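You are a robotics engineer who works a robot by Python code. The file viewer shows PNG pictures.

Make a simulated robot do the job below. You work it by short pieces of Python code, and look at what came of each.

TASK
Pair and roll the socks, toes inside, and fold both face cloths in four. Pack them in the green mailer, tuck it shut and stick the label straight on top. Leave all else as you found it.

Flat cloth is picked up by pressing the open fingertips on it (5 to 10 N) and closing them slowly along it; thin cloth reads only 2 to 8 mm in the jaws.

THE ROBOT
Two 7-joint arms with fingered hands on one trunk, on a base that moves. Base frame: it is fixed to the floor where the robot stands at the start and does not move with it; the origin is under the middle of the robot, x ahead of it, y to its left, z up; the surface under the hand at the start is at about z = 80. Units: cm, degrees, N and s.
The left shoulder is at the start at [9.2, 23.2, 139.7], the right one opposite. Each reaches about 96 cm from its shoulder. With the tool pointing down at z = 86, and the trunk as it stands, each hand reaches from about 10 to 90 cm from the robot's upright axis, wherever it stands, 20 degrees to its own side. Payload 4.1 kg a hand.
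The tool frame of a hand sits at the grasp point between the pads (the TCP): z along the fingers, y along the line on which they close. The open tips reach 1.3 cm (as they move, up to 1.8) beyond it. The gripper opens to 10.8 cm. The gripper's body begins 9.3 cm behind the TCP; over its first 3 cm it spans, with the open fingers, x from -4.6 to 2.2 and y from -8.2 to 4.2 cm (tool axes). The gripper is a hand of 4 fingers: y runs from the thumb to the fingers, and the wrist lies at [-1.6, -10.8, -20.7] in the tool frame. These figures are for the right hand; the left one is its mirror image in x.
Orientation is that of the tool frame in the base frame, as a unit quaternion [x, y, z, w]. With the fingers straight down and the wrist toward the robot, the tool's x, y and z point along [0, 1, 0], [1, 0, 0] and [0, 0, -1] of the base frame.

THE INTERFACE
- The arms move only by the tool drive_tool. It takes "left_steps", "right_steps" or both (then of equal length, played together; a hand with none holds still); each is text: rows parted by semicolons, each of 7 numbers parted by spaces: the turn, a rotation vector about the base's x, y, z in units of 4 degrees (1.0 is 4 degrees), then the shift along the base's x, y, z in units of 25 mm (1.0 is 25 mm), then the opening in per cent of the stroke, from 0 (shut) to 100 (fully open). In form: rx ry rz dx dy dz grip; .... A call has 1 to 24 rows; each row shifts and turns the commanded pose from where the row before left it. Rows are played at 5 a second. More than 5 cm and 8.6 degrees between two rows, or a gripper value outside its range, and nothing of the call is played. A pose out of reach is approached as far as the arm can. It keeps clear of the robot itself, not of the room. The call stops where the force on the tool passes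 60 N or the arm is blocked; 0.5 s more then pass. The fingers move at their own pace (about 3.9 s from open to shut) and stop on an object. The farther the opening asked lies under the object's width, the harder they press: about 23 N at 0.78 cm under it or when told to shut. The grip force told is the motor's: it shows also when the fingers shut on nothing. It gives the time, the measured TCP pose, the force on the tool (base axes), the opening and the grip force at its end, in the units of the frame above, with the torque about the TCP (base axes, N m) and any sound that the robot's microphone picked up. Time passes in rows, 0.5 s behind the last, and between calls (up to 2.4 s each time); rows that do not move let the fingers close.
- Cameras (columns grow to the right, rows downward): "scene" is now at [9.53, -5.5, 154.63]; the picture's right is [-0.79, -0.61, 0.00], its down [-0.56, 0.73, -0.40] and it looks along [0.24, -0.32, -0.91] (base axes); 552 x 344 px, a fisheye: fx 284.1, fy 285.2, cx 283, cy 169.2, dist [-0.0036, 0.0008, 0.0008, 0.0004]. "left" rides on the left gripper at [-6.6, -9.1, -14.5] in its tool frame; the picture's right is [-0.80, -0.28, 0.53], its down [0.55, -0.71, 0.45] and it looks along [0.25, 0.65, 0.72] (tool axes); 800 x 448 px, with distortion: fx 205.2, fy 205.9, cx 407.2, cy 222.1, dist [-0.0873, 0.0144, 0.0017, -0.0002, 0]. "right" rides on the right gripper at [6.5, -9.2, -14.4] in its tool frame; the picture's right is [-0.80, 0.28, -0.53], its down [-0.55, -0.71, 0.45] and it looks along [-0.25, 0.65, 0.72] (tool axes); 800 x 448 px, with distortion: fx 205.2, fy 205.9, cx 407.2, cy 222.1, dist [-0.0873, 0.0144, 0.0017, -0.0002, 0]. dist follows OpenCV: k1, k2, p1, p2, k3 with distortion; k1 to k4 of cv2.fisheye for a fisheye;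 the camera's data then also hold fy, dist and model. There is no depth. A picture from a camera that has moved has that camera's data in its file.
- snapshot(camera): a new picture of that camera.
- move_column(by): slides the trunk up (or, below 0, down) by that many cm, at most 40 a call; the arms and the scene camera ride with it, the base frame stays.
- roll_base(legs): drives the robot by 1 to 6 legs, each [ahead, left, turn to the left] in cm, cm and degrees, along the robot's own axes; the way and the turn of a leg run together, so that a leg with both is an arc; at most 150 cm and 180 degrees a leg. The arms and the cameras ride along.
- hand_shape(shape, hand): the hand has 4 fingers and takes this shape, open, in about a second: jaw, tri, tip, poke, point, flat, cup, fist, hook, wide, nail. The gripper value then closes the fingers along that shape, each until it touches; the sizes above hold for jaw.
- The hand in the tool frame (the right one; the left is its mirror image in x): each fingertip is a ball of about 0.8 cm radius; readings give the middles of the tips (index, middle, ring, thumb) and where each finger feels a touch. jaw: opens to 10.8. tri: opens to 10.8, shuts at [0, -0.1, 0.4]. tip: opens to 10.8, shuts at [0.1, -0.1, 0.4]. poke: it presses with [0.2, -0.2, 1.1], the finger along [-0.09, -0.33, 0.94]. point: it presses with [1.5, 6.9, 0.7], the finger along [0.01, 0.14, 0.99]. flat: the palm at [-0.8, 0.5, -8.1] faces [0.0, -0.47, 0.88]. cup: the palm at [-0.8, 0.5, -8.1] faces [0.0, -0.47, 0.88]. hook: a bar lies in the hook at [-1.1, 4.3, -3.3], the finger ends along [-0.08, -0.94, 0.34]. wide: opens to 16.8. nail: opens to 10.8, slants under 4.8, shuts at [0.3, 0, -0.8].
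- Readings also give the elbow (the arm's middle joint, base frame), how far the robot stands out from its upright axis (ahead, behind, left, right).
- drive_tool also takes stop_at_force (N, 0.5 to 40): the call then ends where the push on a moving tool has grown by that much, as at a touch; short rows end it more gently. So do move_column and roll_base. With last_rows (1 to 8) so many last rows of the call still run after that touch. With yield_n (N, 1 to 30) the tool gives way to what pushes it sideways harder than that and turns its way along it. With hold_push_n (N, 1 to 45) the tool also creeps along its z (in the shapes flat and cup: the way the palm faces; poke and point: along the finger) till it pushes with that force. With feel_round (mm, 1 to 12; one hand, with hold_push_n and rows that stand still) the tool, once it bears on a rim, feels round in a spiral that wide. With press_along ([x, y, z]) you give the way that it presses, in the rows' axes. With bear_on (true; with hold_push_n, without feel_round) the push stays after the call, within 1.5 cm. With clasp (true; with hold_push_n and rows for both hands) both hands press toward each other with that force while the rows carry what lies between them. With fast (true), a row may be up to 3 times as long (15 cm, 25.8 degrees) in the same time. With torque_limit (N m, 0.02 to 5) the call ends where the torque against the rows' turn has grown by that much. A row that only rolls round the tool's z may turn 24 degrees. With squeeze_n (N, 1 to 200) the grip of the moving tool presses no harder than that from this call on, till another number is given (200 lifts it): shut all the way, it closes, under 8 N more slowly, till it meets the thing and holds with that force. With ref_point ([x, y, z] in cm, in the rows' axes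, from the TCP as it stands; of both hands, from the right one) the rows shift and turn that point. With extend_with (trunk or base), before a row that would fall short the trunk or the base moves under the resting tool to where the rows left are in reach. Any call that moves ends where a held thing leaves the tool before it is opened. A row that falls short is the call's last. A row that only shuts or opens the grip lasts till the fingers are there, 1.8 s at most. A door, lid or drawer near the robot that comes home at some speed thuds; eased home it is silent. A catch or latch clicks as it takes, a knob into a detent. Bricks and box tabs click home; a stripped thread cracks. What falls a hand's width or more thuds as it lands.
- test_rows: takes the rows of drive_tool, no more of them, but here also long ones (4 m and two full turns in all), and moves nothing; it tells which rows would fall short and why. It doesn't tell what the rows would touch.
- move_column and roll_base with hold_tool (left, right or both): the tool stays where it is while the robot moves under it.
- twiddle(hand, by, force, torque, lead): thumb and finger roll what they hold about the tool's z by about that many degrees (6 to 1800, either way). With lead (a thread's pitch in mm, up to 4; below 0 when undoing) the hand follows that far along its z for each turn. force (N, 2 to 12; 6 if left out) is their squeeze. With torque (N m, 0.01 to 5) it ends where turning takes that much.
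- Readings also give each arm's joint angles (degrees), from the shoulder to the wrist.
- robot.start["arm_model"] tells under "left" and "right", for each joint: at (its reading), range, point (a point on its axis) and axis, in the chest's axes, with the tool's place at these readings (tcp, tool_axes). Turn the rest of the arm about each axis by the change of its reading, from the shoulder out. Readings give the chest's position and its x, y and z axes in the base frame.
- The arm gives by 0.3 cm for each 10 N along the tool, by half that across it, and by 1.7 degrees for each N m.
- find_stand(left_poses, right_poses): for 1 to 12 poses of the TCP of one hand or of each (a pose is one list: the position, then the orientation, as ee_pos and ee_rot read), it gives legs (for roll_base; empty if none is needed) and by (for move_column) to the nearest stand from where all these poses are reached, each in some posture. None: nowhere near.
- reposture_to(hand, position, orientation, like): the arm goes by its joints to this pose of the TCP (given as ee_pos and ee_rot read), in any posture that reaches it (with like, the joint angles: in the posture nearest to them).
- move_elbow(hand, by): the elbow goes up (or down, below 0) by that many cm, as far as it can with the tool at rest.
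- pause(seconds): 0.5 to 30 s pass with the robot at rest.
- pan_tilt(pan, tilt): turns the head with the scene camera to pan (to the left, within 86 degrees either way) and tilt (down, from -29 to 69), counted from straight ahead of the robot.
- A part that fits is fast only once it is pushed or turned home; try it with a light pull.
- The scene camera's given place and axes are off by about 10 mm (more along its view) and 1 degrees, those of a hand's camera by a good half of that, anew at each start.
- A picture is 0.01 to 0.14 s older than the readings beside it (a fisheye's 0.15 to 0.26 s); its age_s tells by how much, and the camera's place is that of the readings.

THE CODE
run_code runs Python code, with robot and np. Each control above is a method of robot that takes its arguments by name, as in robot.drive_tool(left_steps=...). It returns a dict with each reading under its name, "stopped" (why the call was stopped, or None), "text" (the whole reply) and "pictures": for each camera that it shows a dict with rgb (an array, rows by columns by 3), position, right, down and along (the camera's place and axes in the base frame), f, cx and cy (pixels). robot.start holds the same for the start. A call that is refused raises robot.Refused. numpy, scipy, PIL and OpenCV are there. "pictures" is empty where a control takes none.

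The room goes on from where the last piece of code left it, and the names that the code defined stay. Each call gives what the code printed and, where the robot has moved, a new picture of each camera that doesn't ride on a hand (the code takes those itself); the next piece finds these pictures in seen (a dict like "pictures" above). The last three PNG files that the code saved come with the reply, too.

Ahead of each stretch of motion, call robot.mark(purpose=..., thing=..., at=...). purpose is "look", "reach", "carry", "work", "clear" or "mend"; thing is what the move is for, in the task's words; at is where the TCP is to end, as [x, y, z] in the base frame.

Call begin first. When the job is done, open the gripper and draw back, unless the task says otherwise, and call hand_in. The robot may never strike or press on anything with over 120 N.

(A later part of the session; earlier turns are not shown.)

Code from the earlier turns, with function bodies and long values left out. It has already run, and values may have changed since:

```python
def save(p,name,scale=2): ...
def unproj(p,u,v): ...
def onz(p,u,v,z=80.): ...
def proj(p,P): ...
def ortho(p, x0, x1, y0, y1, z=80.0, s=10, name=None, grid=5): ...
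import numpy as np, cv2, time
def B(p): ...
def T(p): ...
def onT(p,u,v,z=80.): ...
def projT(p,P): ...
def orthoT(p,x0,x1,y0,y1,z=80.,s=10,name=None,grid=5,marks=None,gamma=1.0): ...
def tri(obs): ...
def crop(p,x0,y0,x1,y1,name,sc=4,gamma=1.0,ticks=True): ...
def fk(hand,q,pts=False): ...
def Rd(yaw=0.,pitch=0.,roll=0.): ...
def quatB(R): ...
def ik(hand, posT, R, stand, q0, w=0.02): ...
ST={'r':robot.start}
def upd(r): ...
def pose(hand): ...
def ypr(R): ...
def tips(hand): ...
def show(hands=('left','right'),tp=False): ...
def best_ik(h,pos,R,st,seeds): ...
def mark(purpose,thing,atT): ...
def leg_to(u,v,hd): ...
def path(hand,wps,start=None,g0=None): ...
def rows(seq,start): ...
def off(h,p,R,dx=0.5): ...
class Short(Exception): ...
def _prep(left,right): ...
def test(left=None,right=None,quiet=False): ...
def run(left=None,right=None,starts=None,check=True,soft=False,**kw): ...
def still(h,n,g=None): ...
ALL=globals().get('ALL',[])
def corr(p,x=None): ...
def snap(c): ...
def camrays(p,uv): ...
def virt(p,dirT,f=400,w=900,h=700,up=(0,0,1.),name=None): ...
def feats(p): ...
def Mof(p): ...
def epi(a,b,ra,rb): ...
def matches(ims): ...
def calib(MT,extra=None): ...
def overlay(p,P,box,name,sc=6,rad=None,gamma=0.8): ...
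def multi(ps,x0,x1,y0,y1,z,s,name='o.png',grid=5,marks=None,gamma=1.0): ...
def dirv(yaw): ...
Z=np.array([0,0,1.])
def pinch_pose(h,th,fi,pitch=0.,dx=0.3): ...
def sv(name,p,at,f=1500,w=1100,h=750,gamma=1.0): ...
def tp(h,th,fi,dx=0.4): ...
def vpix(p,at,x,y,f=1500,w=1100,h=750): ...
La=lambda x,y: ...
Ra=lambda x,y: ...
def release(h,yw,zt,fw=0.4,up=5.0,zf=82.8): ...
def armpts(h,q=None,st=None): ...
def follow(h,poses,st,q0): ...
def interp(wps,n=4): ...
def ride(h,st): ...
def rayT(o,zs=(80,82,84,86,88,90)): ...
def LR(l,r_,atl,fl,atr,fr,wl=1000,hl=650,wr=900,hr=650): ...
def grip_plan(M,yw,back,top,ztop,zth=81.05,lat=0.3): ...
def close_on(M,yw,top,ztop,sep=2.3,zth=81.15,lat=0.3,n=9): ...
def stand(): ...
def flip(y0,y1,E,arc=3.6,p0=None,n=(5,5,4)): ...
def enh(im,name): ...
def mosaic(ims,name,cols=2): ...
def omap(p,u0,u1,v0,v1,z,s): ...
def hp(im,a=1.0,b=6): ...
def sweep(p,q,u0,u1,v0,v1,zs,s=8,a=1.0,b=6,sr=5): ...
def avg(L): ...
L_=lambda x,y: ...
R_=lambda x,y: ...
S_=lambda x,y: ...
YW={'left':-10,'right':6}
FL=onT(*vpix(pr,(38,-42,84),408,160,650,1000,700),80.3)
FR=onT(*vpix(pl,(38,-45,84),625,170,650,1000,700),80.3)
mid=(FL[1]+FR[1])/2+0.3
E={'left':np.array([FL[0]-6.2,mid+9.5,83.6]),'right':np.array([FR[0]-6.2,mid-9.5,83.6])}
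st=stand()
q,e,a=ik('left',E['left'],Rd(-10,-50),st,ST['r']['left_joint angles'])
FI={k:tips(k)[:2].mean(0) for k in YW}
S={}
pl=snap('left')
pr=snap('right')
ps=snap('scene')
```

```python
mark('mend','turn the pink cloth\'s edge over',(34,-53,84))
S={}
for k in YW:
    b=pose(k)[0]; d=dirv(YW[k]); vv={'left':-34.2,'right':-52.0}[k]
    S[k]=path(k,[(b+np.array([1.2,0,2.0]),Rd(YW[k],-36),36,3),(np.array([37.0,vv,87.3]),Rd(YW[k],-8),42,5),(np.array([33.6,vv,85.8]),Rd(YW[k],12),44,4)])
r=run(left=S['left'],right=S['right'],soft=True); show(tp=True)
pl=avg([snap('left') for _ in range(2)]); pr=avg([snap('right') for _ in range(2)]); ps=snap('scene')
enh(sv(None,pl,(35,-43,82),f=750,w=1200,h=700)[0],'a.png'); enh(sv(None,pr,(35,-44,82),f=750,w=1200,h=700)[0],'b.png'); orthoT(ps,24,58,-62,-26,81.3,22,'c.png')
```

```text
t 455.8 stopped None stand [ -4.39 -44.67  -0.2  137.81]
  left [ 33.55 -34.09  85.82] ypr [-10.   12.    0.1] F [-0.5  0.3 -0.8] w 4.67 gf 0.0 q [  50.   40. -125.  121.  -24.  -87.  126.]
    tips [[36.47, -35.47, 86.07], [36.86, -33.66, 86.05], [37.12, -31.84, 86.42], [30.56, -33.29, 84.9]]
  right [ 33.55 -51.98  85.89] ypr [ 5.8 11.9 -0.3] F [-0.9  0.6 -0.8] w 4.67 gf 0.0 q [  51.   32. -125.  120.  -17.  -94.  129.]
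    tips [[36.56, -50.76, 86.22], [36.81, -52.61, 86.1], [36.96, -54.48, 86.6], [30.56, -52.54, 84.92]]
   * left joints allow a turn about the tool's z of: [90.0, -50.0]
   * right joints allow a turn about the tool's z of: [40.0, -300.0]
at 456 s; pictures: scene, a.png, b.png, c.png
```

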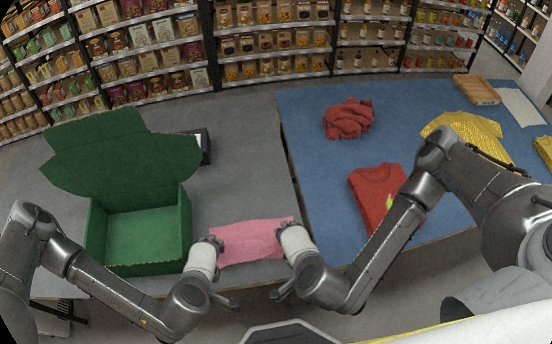

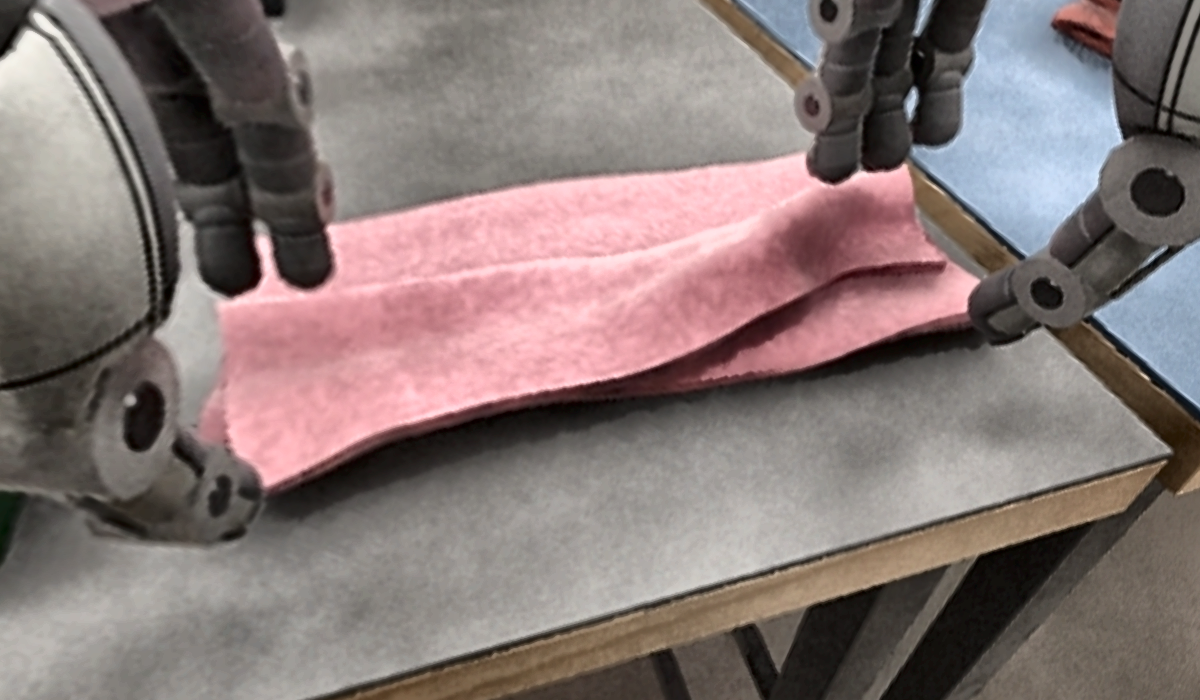

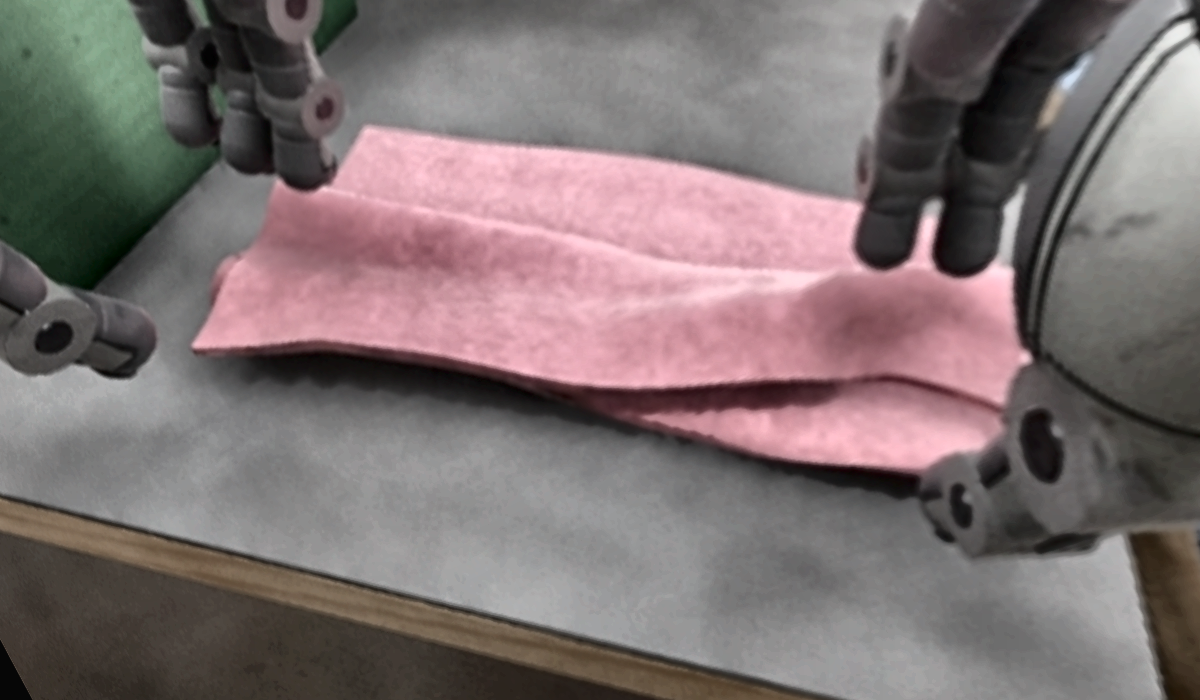

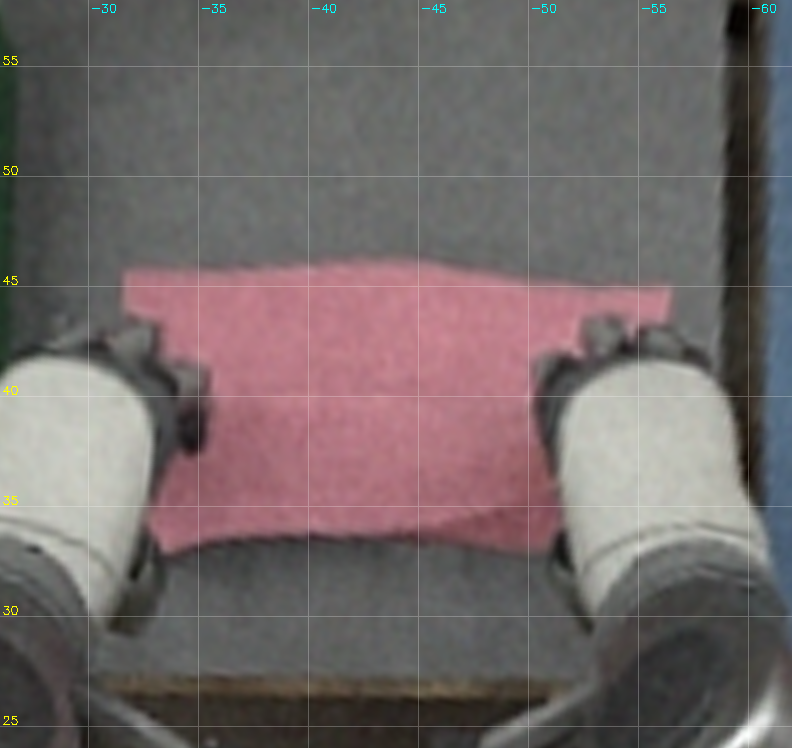

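```python
li=[i for i,p in enumerate(ALL) if p['cam']=='left']; ri=[i for i,p in enumerate(ALL) if p['cam']=='right']
plo,pro=corr(ALL[li[-3]]),corr(ALL[ri[-3]])
VL=lambda x,y:vpix(pl,(35,-43,82),x,y,750,1200,700); VR=lambda x,y:vpix(pr,(35,-44,82),x,y,750,1200,700)
OL=lambda x,y:vpix(plo,(39,-47,82),x,y,750,1000,700); OR=lambda x,y:vpix(pro,(39,-40,82),x,y,750,1000,700)
print('left corner',tri([VR(192,350),OR(440,83)])); print('right corner',tri([VL(945,267),OL(470,85)]))
print('apex left',tri([VR(278,185),VL(222,305)])); print('rear fold left',tri([VR(215,280),VL(203,415),OR(525,95)]))
def hitu(o,u):
    p,a,b=o; d=T(unproj(p,a,b)); c=T(p['position']); return (c+d*(u-c[0])/d[0]).round(1)
def edge_scene(obs,uf):
    out=[]
    for o in obs:
        P=hitu(o,35)
        for _ in range(5):
            uu=uf(P[1]); cs=T(ps['position']); uu=uu+(P[2]-81.3)*(cs[0]-uu)/(cs[2]-81.3); P=hitu(o,uu)
        out.append(P.tolist())
    return out
uf=lambda v:np.interp(-v,[33,35,38,42,45,48,51,54],[32.9,33.4,33.7,33.8,34.1,34.7,35.4,36.3])
print(edge_scene([VR(*x) for x in [(250,347),(320,340),(420,352),(520,378),(620,388),(720,384),(800,378),(880,375),(960,395)]],uf))
print(edge_scene([VL(*x) for x in [(270,488),(340,455),(420,425),(520,397),(620,378),(720,340),(790,303),(850,273),(900,262)]],uf))
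uf2=lambda v:np.interp(-v,[33,42,45,48,51,56],[34.8,34,33.6,33.2,33,32.8])
print('rear fold',edge_scene([VR(*x) for x in [(620,412),(700,438),(800,460),(900,472)]],uf2))
```

```text
left corner (array([ 32.75, -32.19,  81.53]), [0.01, 0.01])
right corner (array([ 35.69, -55.65,  81.59]), [0.1, 0.1])
apex left (array([ 38.26, -32.73,  83.63]), [0.1, 0.1])
rear fold left (array([ 35.55, -31.67,  81.96]), [0.31, 0.26, 0.08])
[[33.0, -34.1, 81.9], [33.1, -36.4, 82.6], [33.3, -39.3, 82.7], [33.6, -42.0, 81.8], [33.9, -44.8, 81.8], [34.3, -47.5, 82.3], [34.5, -49.5, 82.8], [34.9, -51.5, 83.0], [36.3, -54.3, 81.1]]
[[32.8, -33.5, 81.9], [33.1, -35.3, 82.2], [33.2, -37.5, 82.5], [33.3, -40.2, 82.6], [33.6, -43.2, 82.1], [34.1, -46.5, 82.3], [34.3, -48.8, 82.9], [34.7, -51.0, 83.3], [36.0, -54.0, 82.0]]
rear fold [[33.8, -44.9, 80.9], [33.5, -47.2, 80.7], [33.2, -49.9, 81.1], [32.8, -52.2, 82.0]]
at 456 s; pictures: none, as the robot has not moved
```

```python
def TP(k,tu,tz,fu,fz,v,yw=None,dx=0.3):
    yw=YW[k] if yw is None else yw; d=dirv(yw); t=np.array([tu,v,tz]); f=t+d*(fu-tu)/d[0]; f[2]=fz
    return tp(k,t,f,dx)
sL=path('left',[(*TP('left',31.3,82.5,36.9,85.0,-34.6),3),(*TP('left',31.7,81.05,36.9,83.9,-34.7),3),(*TP('left',33.5,81.1,36.9,83.3,-35.0),5)])
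sR=path('right',[(*TP('right',32.6,84.2,38.3,86.3,-52.0),3),(*TP('right',33.4,82.15,38.3,84.8,-51.9),3),(*TP('right',35.2,82.15,38.3,84.1,-51.7),5)])
r=run(left=sL,right=sR,soft=True); show(tp=True)
pl=avg([snap('left') for _ in range(2)]); pr=avg([snap('right') for _ in range(2)]); ps=snap('scene')
enh(sv(None,pl,(35,-43,82),f=750,w=1200,h=700)[0],'a.png'); enh(sv(None,pr,(35,-44,82),f=750,w=1200,h=700)[0],'b.png')
```

```text
t 458.4 stopped None stand [ -4.36 -44.72  -0.2  137.91]
  left [ 35.   -35.72  82.46] ypr [-9.9 32.2  0.3] F [-1.5 -0.3  0.5] w 2.67 gf 0.1 q [  38.   33. -123.  102.  -45.  -93.  130.]
    tips [[36.76, -36.81, 83.21], [37.23, -35.13, 83.26], [37.14, -33.3, 83.58], [33.61, -35.38, 81.17]]
  right [ 36.58 -51.23  83.4 ] ypr [ 6.2 32.1  0. ] F [-2.3 -1.3 -0.3] w 2.58 gf 11.0 q [  40.   29. -121.  102.  -40.  -96.  129.]
    tips [[38.26, -50.32, 84.03], [38.46, -52.02, 84.12], [38.44, -53.71, 84.33], [35.33, -51.31, 82.34]]
   * left joints allow a turn about the tool's z of: [130.0, -70.0]
   * right joints allow a turn about the tool's z of: [130.0, -140.0]
at 458 s; pictures: scene, a.png, b.png
```

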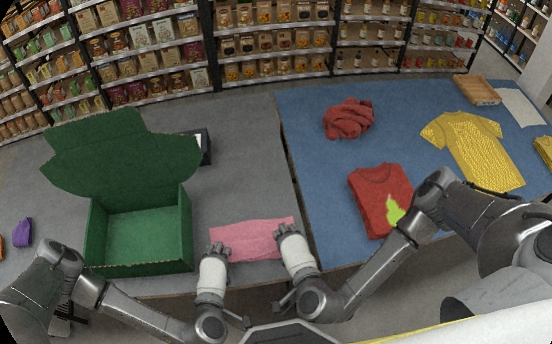

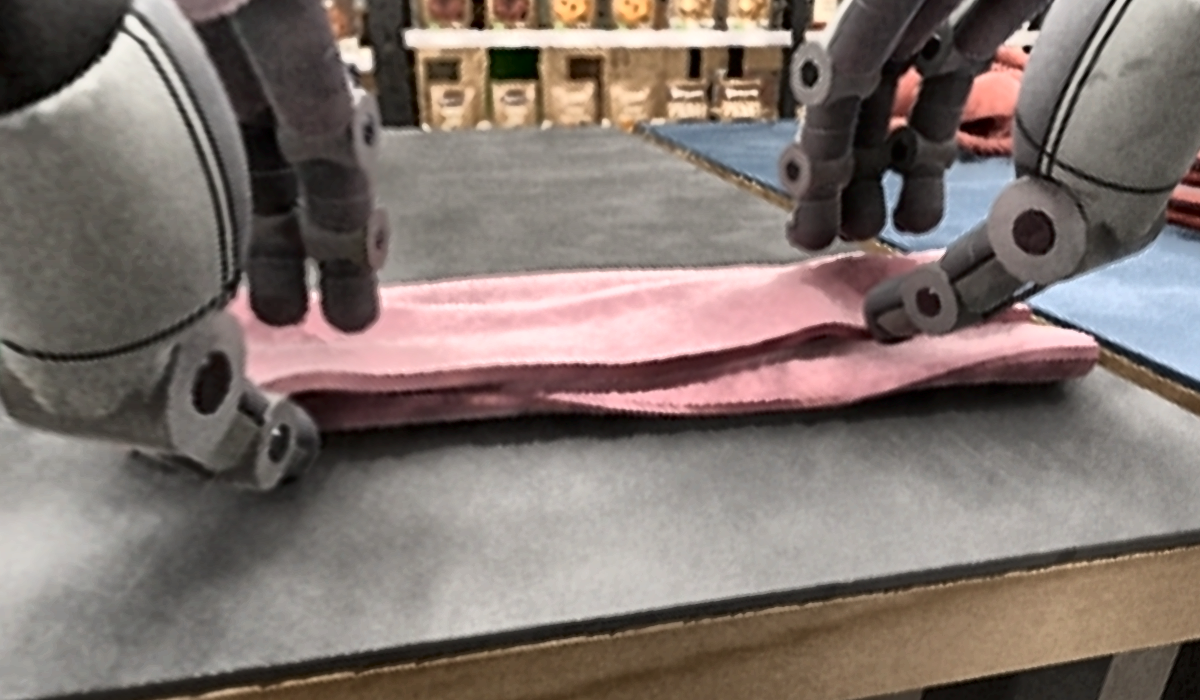

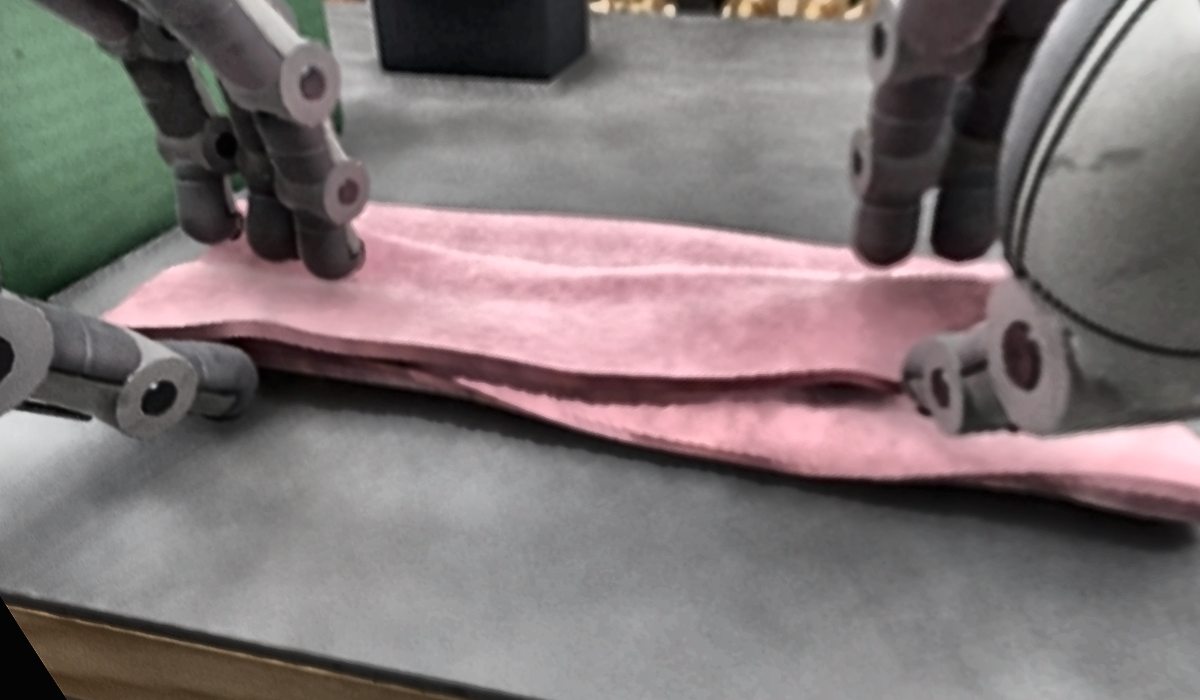

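```python
k='left'
sL=path(k,[(*TP(k,34.0,82.0,37.0,83.2,-35.05),3),(*TP(k,34.9,82.8,37.0,83.3,-35.2),4),(None,None,0,2),(None,None,0,1)])
sR=path('right',[(*TP('right',34.3,82.2,38.6,85.0,-51.3),4)])
r=run(left=sL,right=sR,soft=True); show(tp=True)
pl=avg([snap('left') for _ in range(2)]); pr=avg([snap('right') for _ in range(2)])
enh(sv(None,pl,(35,-43,82),f=750,w=1200,h=700)[0],'a.png'); enh(sv(None,pr,(35,-44,82),f=750,w=1200,h=700)[0],'b.png')
```

```text
t 461.5 stopped None stand [ -4.35 -44.7   -0.2  137.85]
  left [ 35.79 -35.62  83.47] ypr [-10.3  13.6  -0.1] F [-1.   0.3 -0.6] w 0.38 gf 22.8 q [  45.   38. -120.  114.  -26.  -82.  123.]
    tips [[36.62, -36.46, 83.31], [36.78, -34.78, 83.24], [36.81, -32.98, 83.62], [35.34, -35.72, 83.26]]
  right [ 36.15 -50.81  83.92] ypr [ 6.1 32.5 -0. ] F [-0.3 -0.7 -1.9] w 3.55 gf 0.0 q [  39.   29. -120.  102.  -41.  -97.  127.]
    tips [[38.51, -49.64, 84.97], [38.57, -51.44, 84.97], [38.75, -53.25, 85.39], [34.12, -51.21, 82.24]]
   * left_mean force: [-0.73, 0.71, -0.73]
   * right_mean force: [-0.46, -0.47, -1.92]
   * left joints allow a turn about the tool's z of: [310.0, -110.0]
   * right joints allow a turn about the tool's z of: [50.0, -220.0]
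at 462 s; pictures: scene, a.png, b.png
```

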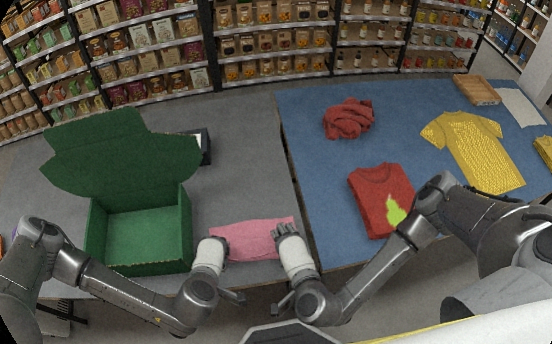

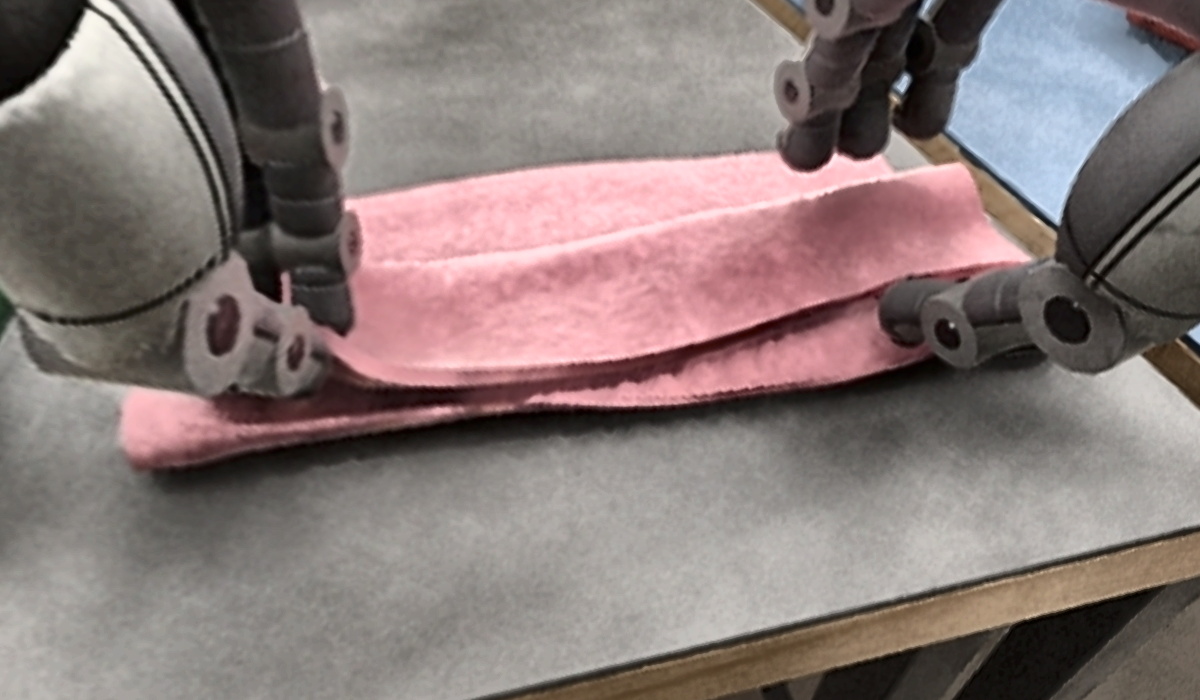

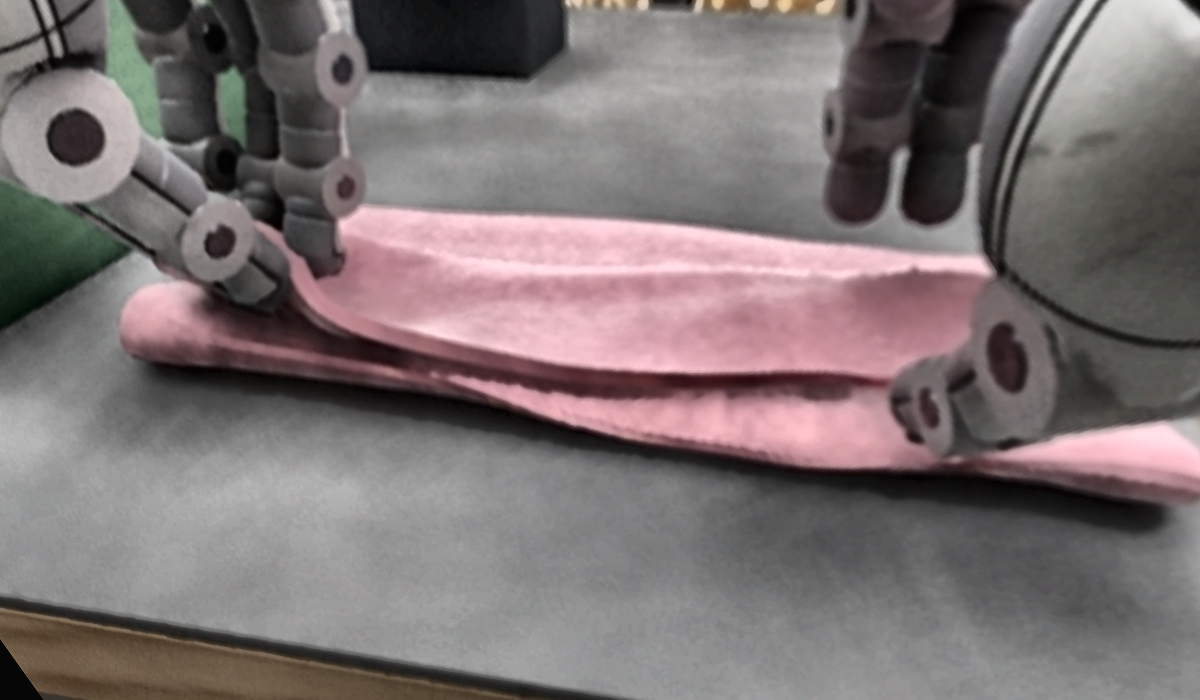

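```python
sL=path('left',[((37.3,-35.6,88.3),Rd(-10,0),0,6)])
r=run(left=sL,soft=True); show()
pl=avg([snap('left') for _ in range(2)]); pr=avg([snap('right') for _ in range(2)]); ps=snap('scene')
enh(sv(None,pl,(36,-45,83),f=750,w=1200,h=700)[0],'a.png'); enh(sv(None,pr,(35,-44,83),f=750,w=1200,h=700)[0],'b.png'); orthoT(ps,24,58,-62,-26,81.3,22,'c.png')
```

```text
t 463.2 stopped None stand [ -4.31 -44.7   -0.2  137.86]
  left [ 37.29 -35.67  88.3 ] ypr [-9.8 -0.4 -0.2] F [-1.5  0.1 -1.3] w 0.0 gf 23.3 q [  55.   42. -115.  125.   -3.  -78.  116.]
  right [ 36.15 -50.81  83.91] ypr [ 6.1 32.5 -0. ] F [-0.6 -0.9 -1.8] w 3.55 gf 0.2 q [  38.   29. -120.  102.  -41.  -97.  127.]
   * left joints allow a turn about the tool's z of: [310.0, -70.0]
at 463 s; pictures: scene, a.png, b.png, c.png
```

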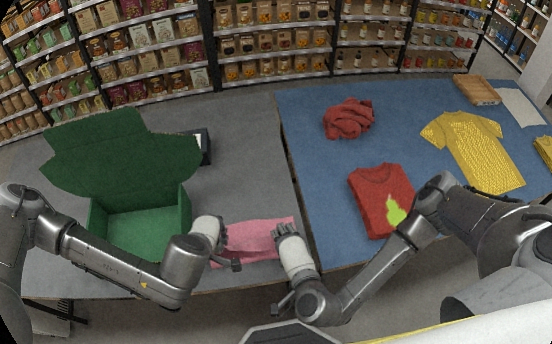

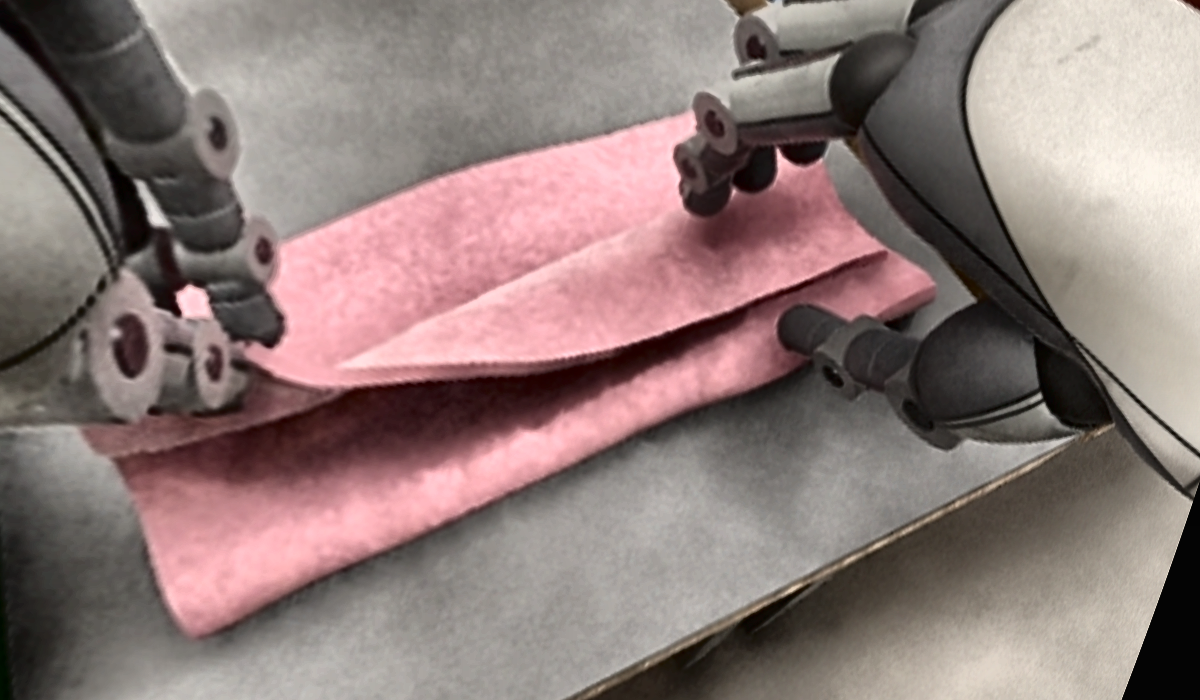

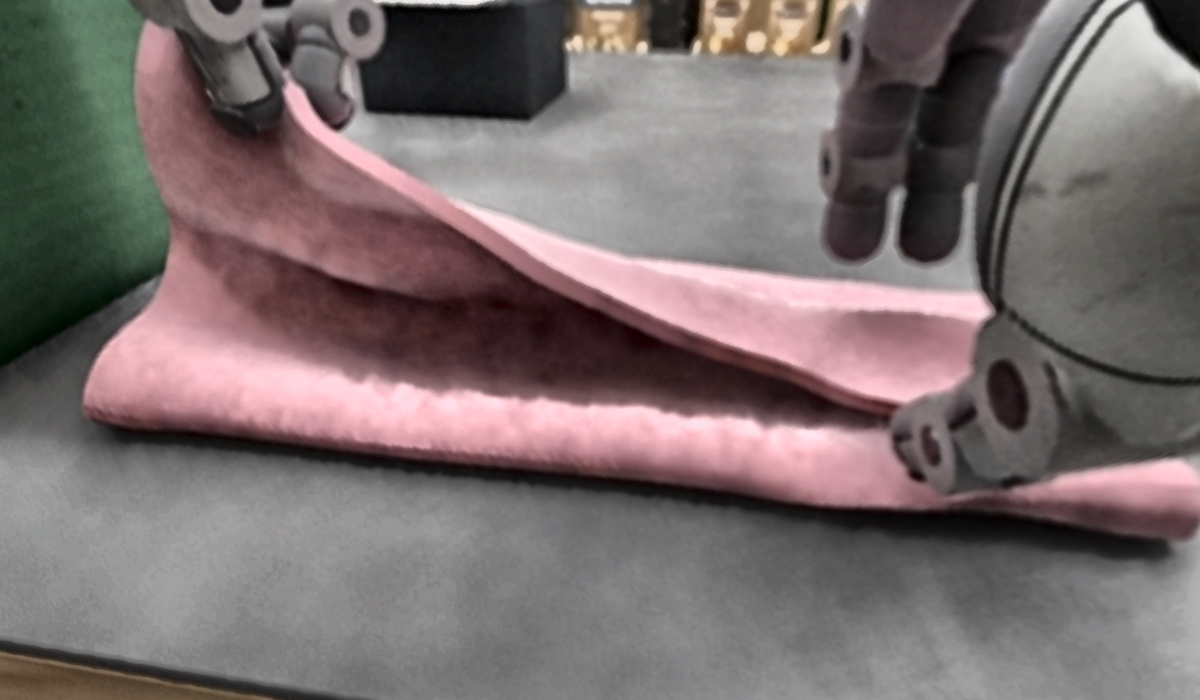

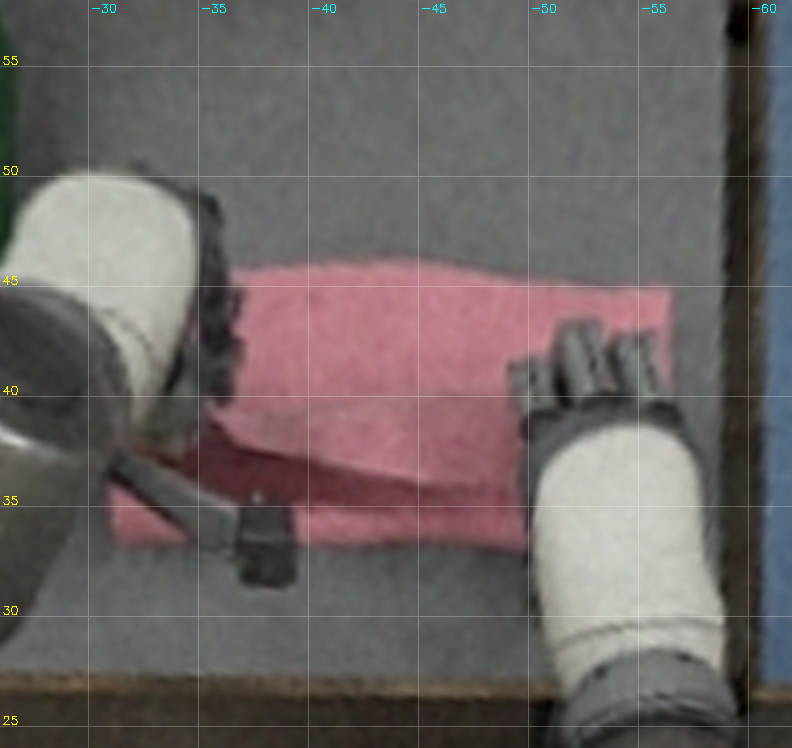

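```python
VR=lambda x,y:vpix(pr,(35,-44,83),x,y,750,1200,700); VL=lambda x,y:vpix(pl,(36,-45,83),x,y,750,1200,700)
uf=lambda v:np.interp(-v,[36,40,44,47,50,55],[38.2,37.0,36.2,35.8,35.8,36.3])
print(edge_scene([VR(*x) for x in [(450,215),(540,278),(640,325),(720,352),(800,378),(880,408)]],uf))
print(edge_scene([VL(*x) for x in [(420,372),(520,362),(620,345),(720,318),(800,285),(885,252)]],uf))
print('flap top',edge_scene([VR(*x) for x in [(640,415),(800,435)]],lambda v:35.0))
```

```text
[[35.1, -40.7, 86.0], [35.2, -42.6, 84.6], [35.2, -44.9, 83.6], [35.2, -46.7, 83.1], [35.4, -48.5, 82.5], [35.7, -50.5, 81.7]]
[[33.9, -40.0, 89.7], [34.2, -42.1, 87.8], [34.3, -44.7, 86.4], [34.6, -48.0, 84.8], [35.2, -51.6, 83.2], [36.8, -57.6, 79.4]]
flap top [[35.0, -45.0, 81.3], [35.1, -48.7, 81.1]]
at 463 s; pictures: none, as the robot has not moved
```

```python
def curve3d(obsA,obsB):
    pB=obsB[0][0]; C=np.array([[o[1],o[2]] for o in obsB]); C=np.concatenate([np.linspace(a,b,20) for a,b in zip(C[:-1],C[1:])]); out=[]
    for p,a,b in obsA:
        d=T(unproj(p,a,b)); c=T(p['position']); P=c+np.arange(8,70,0.05)[:,None]*d
        uv=projT(pB,P); D=np.linalg.norm(uv[:,None]-C[None],axis=2).min(1); i=D.argmin(); out.append(P[i].round(1).tolist()+[round(float(D[i]),1)])
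    return out
print(curve3d([VR(*x) for x in [(450,215),(540,278),(640,325),(720,352),(800,378),(880,408)]],[VL(*x) for x in [(330,385),(420,376),(520,367),(620,349),(720,320),(800,287),(885,253)]]))
```

```text
[[35.9, -40.4, 85.7, 0.2], [35.9, -42.4, 84.3, 0.1], [35.8, -44.8, 83.3, 0.6], [35.8, -46.7, 82.8, 0.5], [35.7, -48.6, 82.3, 0.1], [36.0, -50.6, 81.5, 0.2]]
at 463 s; pictures: none, as the robot has not moved
```

```python
k='right'
sR=path(k,[(*TP(k,33.9,82.4,38.9,85.6,-45.4),5),(*TP(k,37.2,82.1,41.9,85.1,-45.2),4),(*TP(k,37.5,82.3,42.0,85.2,-49.0),4),(*TP(k,37.6,82.6,41.6,85.1,-52.8),4)])
r=run(right=sR,soft=True); show(tp=True)
pl=avg([snap('left') for _ in range(2)]); pr=avg([snap('right') for _ in range(2)]); ps=snap('scene')
enh(sv(None,pl,(36,-47,83),f=750,w=1200,h=700)[0],'a.png'); enh(sv(None,pr,(37,-46,83),f=750,w=1200,h=700)[0],'b.png')
```

```text
t 467.1 stopped None stand [ -4.32 -44.73  -0.2  137.89]
  left [ 37.3  -35.62  88.31] ypr [-9.8 -0.3 -0.1] F [-1.8 -0.  -1.5] w 0.0 gf 22.9 q [  55.   42. -115.  125.   -3.  -78.  116.]
    tips [[37.88, -36.78, 87.84], [38.11, -34.68, 87.82], [37.92, -32.85, 88.29], [36.78, -35.71, 88.08]]
  right [ 39.33 -52.32  84.2 ] ypr [ 6.2 32.3 -0.1] F [ 0.3  0.5 -0.8] w 3.33 gf 0.1 q [  41.   32. -118.  102.  -40.  -92.  128.]
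    tips [[41.39, -51.23, 85.15], [41.67, -52.96, 85.21], [41.77, -54.92, 85.53], [37.37, -52.76, 82.56]]
   * right joints allow a turn about the tool's z of: [70.0, -140.0]
at 467 s; pictures: scene, a.png, b.png
```

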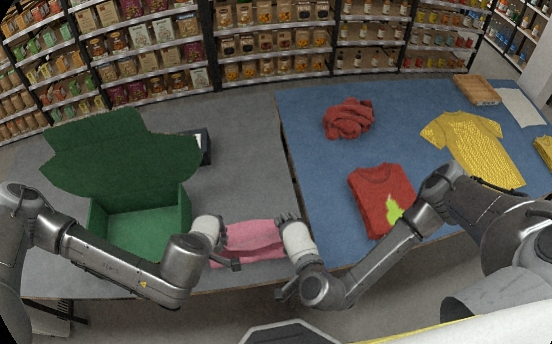

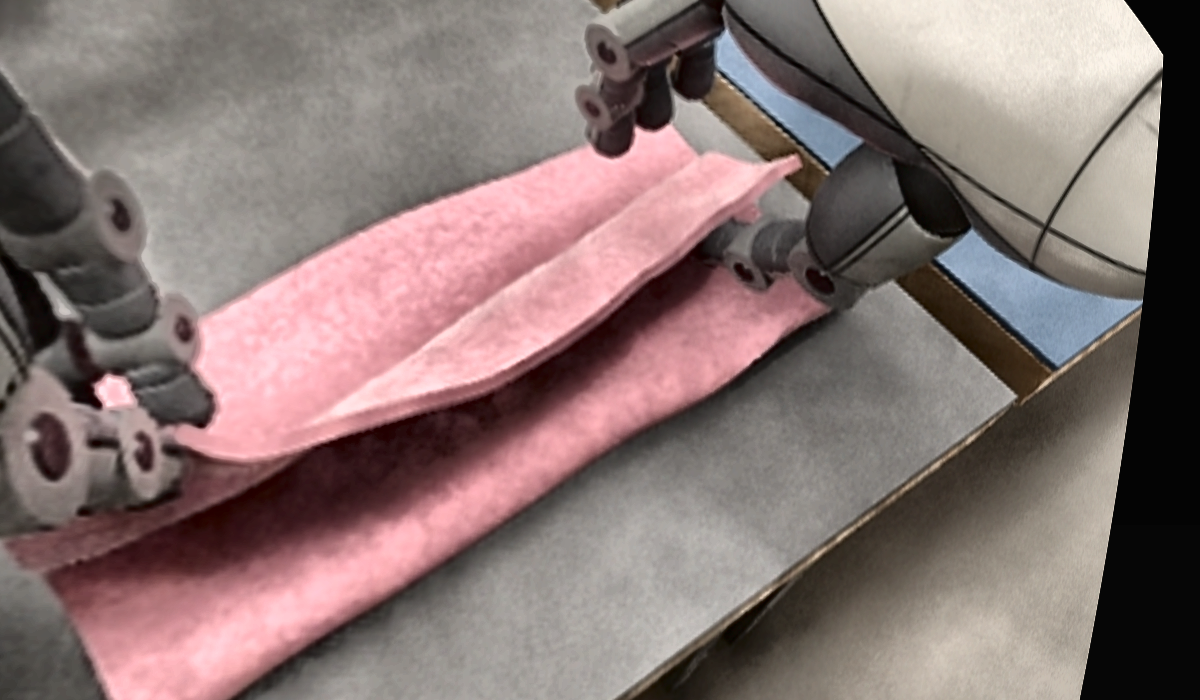

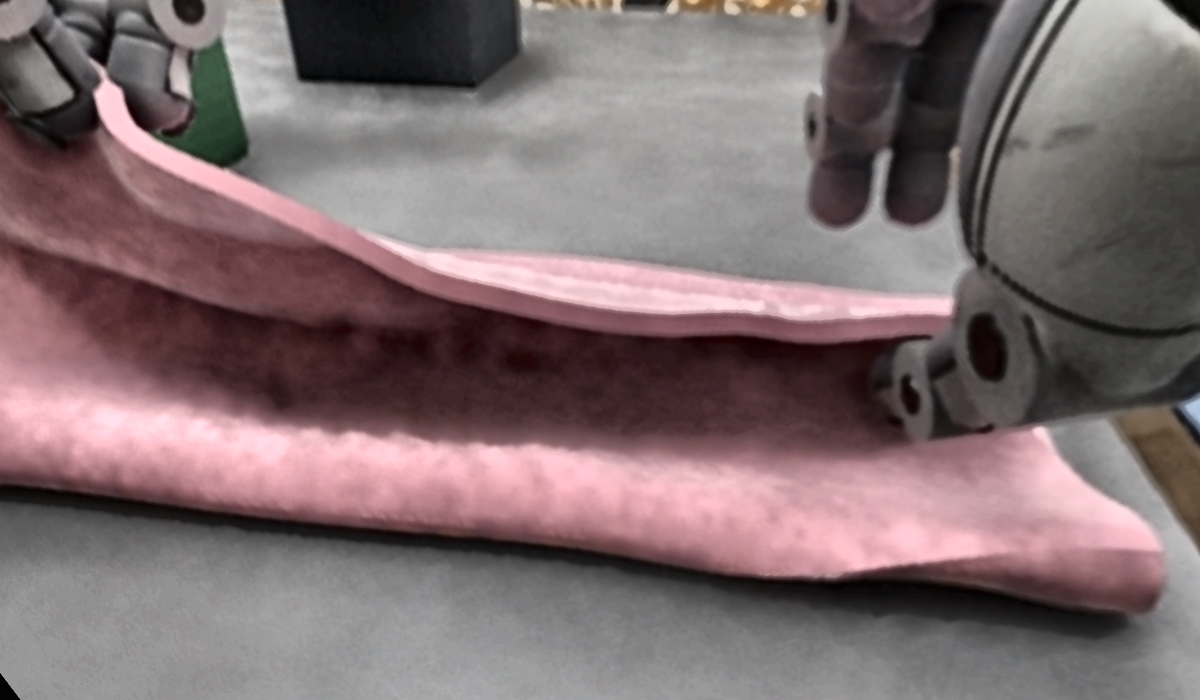

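```python
sR=path(k,[(*TP(k,37.9,83.6,39.7,84.7,-52.8),6),(None,None,0,2),(None,None,0,1)])
r=run(right=sR,soft=True); show()
mark('work','fold the pink face cloth',(43.4,-53.2,82.9))
E={'left':np.array([44.1,-35.0,82.9]),'right':np.array([43.3,-53.2,82.9])}
sL=path('left',[((38.5,-35.5,88.2),Rd(-10,-5),0,4),((42.3,-35.2,86.3),Rd(-10,-18),0,4),(E['left'],Rd(-10,-25),0,5)])
sR=path('right',[((39.0,-52.6,87.0),Rd(6,5),0,4),((41.8,-53.0,86.0),Rd(6,-15),0,4),(E['right'],Rd(6,-25),0,5)])
r=run(left=sL,right=sR,soft=True); show()
pl=snap('left'); pr=snap('right'); ps=snap('scene')
enh(sv(None,pl,(40,-47,81),f=700,w=1000,h=700)[0],'a.png'); enh(sv(None,pr,(40,-41,81),f=700,w=1000,h=700)[0],'b.png'); orthoT(ps,24,58,-62,-26,80.8,22,'c.png')
```

```text
t 470.0 stopped None stand [ -4.31 -44.7   -0.2  137.89]
  left [ 37.31 -35.62  88.31] ypr [-9.8 -0.4 -0.2] F [-1.9  0.1 -1.4] w 0.0 gf 23.2 q [  55.   42. -115.  125.   -3.  -78.  116.]
  right [ 38.64 -52.41  84.39] ypr [ 5.5 31.2  0.2] F [ 1.1 -0.4 -0.3] w 0.54 gf 22.9 q [  40.   32. -118.  104.  -39.  -93.  128.]
   * left_mean force: [-1.73, 0.87, -1.48]
   * right_mean force: [0.85, -0.72, -0.4]
   * right joints allow a turn about the tool's z of: [70.0, -140.0]
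t 473.1 stopped None stand [ -4.13 -44.72  -0.2  137.77]
  left [ 44.13 -35.04  82.89] ypr [ -9.9 -25.1  -0.1] F [-1.8 -1.6 -1.8] w 0.0 gf 22.7 q [  66.   38. -112.  106.   40.  -53.   97.]
  right [ 43.32 -53.08  82.94] ypr [  6.3 -24.9   0.5] F [-0.2  3.3 -0.8] w 0.19 gf 23.0 q [  61.   37. -106.  107.   39.  -58.   98.]
   * left joints allow a turn about the tool's z of: [140.0, -50.0]
   * right joints allow a turn about the tool's z of: [50.0, -60.0]
at 473 s; pictures: scene, a.png, b.png, c.png
```

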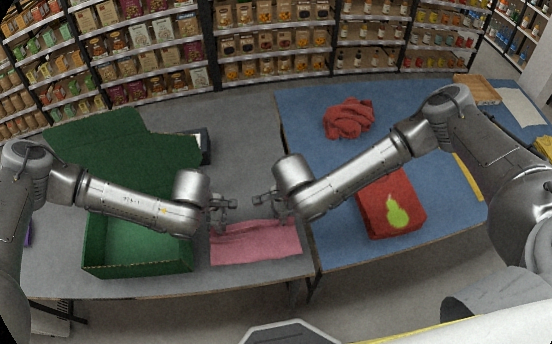

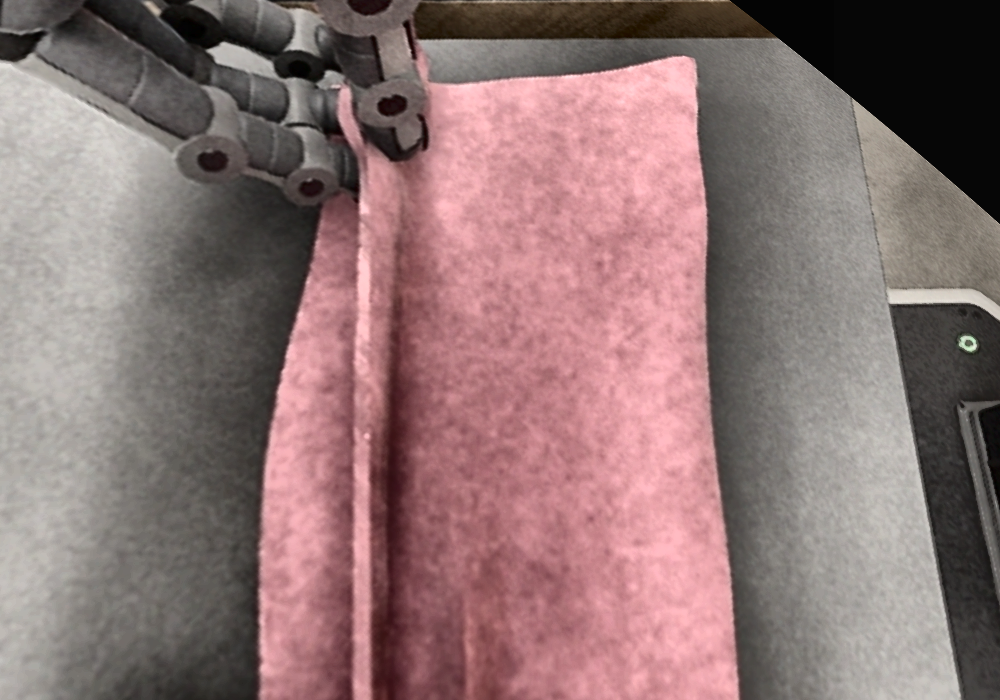

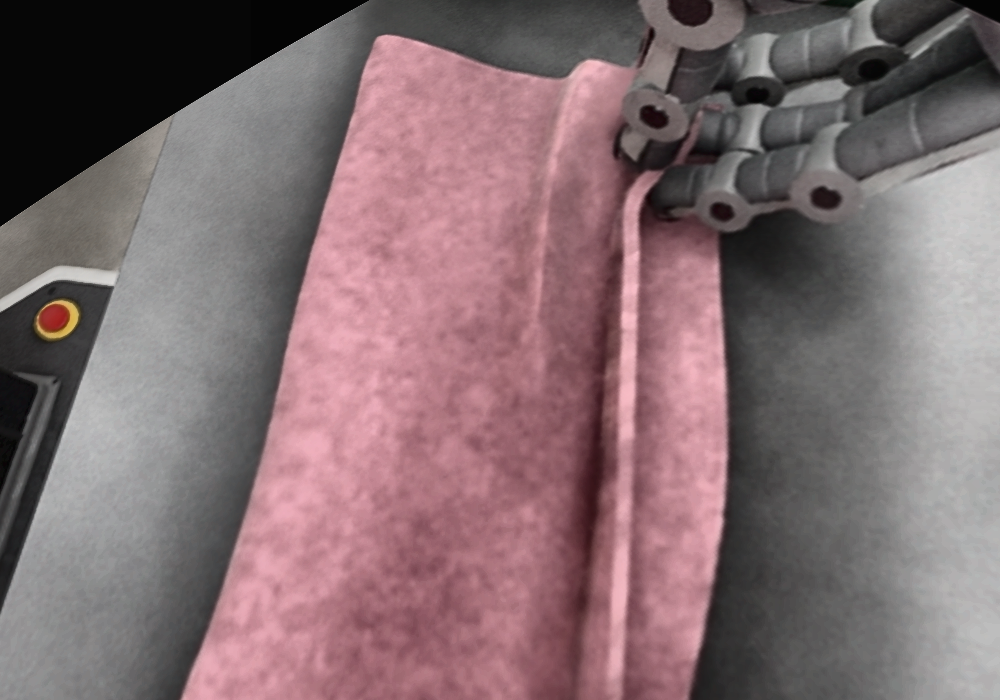

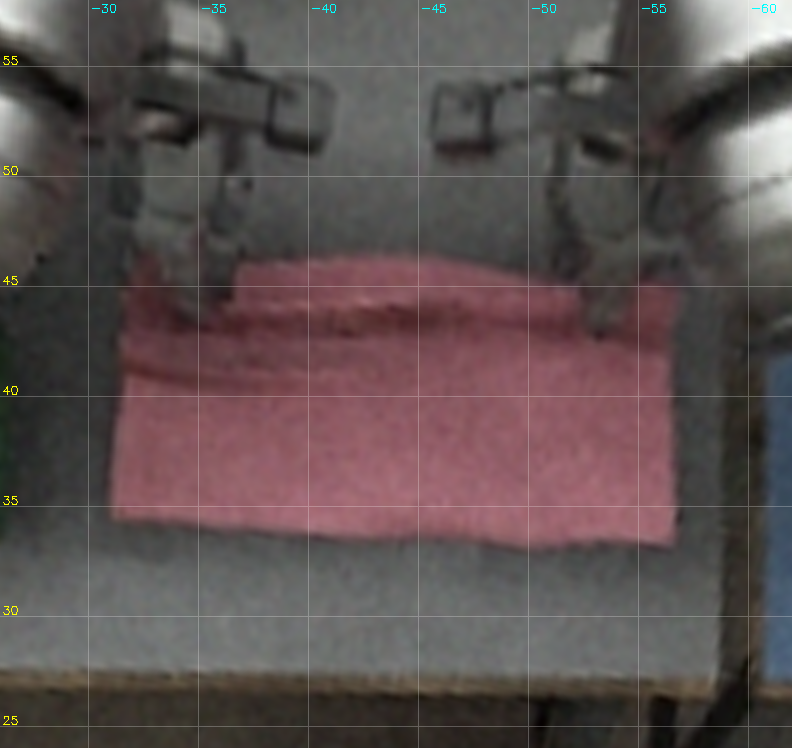

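```python
mark('clear','pink face cloth',(43,-54,88))
S={}
for k in YW:
    t=tips(k)[3]; d=dirv(YW[k])
    Q=TP(k,t[0]+0.5,82.3,t[0]+4.3,82.3,t[1]); Q2=TP(k,t[0]+0.3,86.5,t[0]+4.6,86.8,t[1])
    S[k]=path(k,[(*Q,8),(*Q2,4)])
r=run(left=S['left'],right=S['right'],soft=True); show()
pl=snap('left'); pr=snap('right'); ps=snap('scene')
orthoT(pl,26,52,-62,-26,80.7,28,'a.png'); orthoT(pr,26,52,-62,-26,80.7,28,'b.png')
st=stand()
W=[pose('right'),((40,-55,87),Rd(50,5)),((39.8,-55,81.5),Rd(88,6)),((39.8,-53,91),Rd(88,-15)),((39.8,-41.5,83.5),Rd(88,-45))]
o=follow('right',interp(W),st,ST['r']['right_joint angles'])
for i in (3,7,11,15): print(round(o[i][1],1),o[i][0].round(0),armpts('right',o[i][0],st)[0][[3,5]].round(0).tolist())
```

```text
t 476.0 stopped None stand [ -4.26 -44.73  -0.2  137.95]
  left [ 45.89 -35.68  86.96] ypr [-9.8  4.1  0.3] F [-1.  -0.1 -2. ] w 2.94 gf 0.0 q [  55.   42. -110.  113.   -3.  -68.  113.]
  right [ 45.21 -52.57  87.07] ypr [5.8 4.  0.1] F [ 0.6  0.7 -1.4] w 2.77 gf 0.0 q [  53.   40. -106.  114.   -2.  -74.  113.]
   * left joints allow a turn about the tool's z of: [360.0, -60.0]
   * right joints allow a turn about the tool's z of: [60.0, -300.0]
0.0 [  56.   52. -115.  112.  -23.  -32.   97.] [[31.0, -93.0, 126.0], [33.0, -66.0, 107.0]]
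0.0 [  50.   48. -105.   89.  -33.   12.   78.] [[30.0, -91.0, 122.0], [41.0, -68.0, 101.0]]
0.0 [  94.   32. -144.  107.  -20.   -5.  102.] [[42.0, -76.0, 143.0], [41.0, -58.0, 114.0]]
0.0 [  95.   -6. -136.   88.   94.  -33.   21.] [[39.0, -51.0, 136.0], [42.0, -35.0, 106.0]]
at 476 s; pictures: scene, a.png, b.png
```

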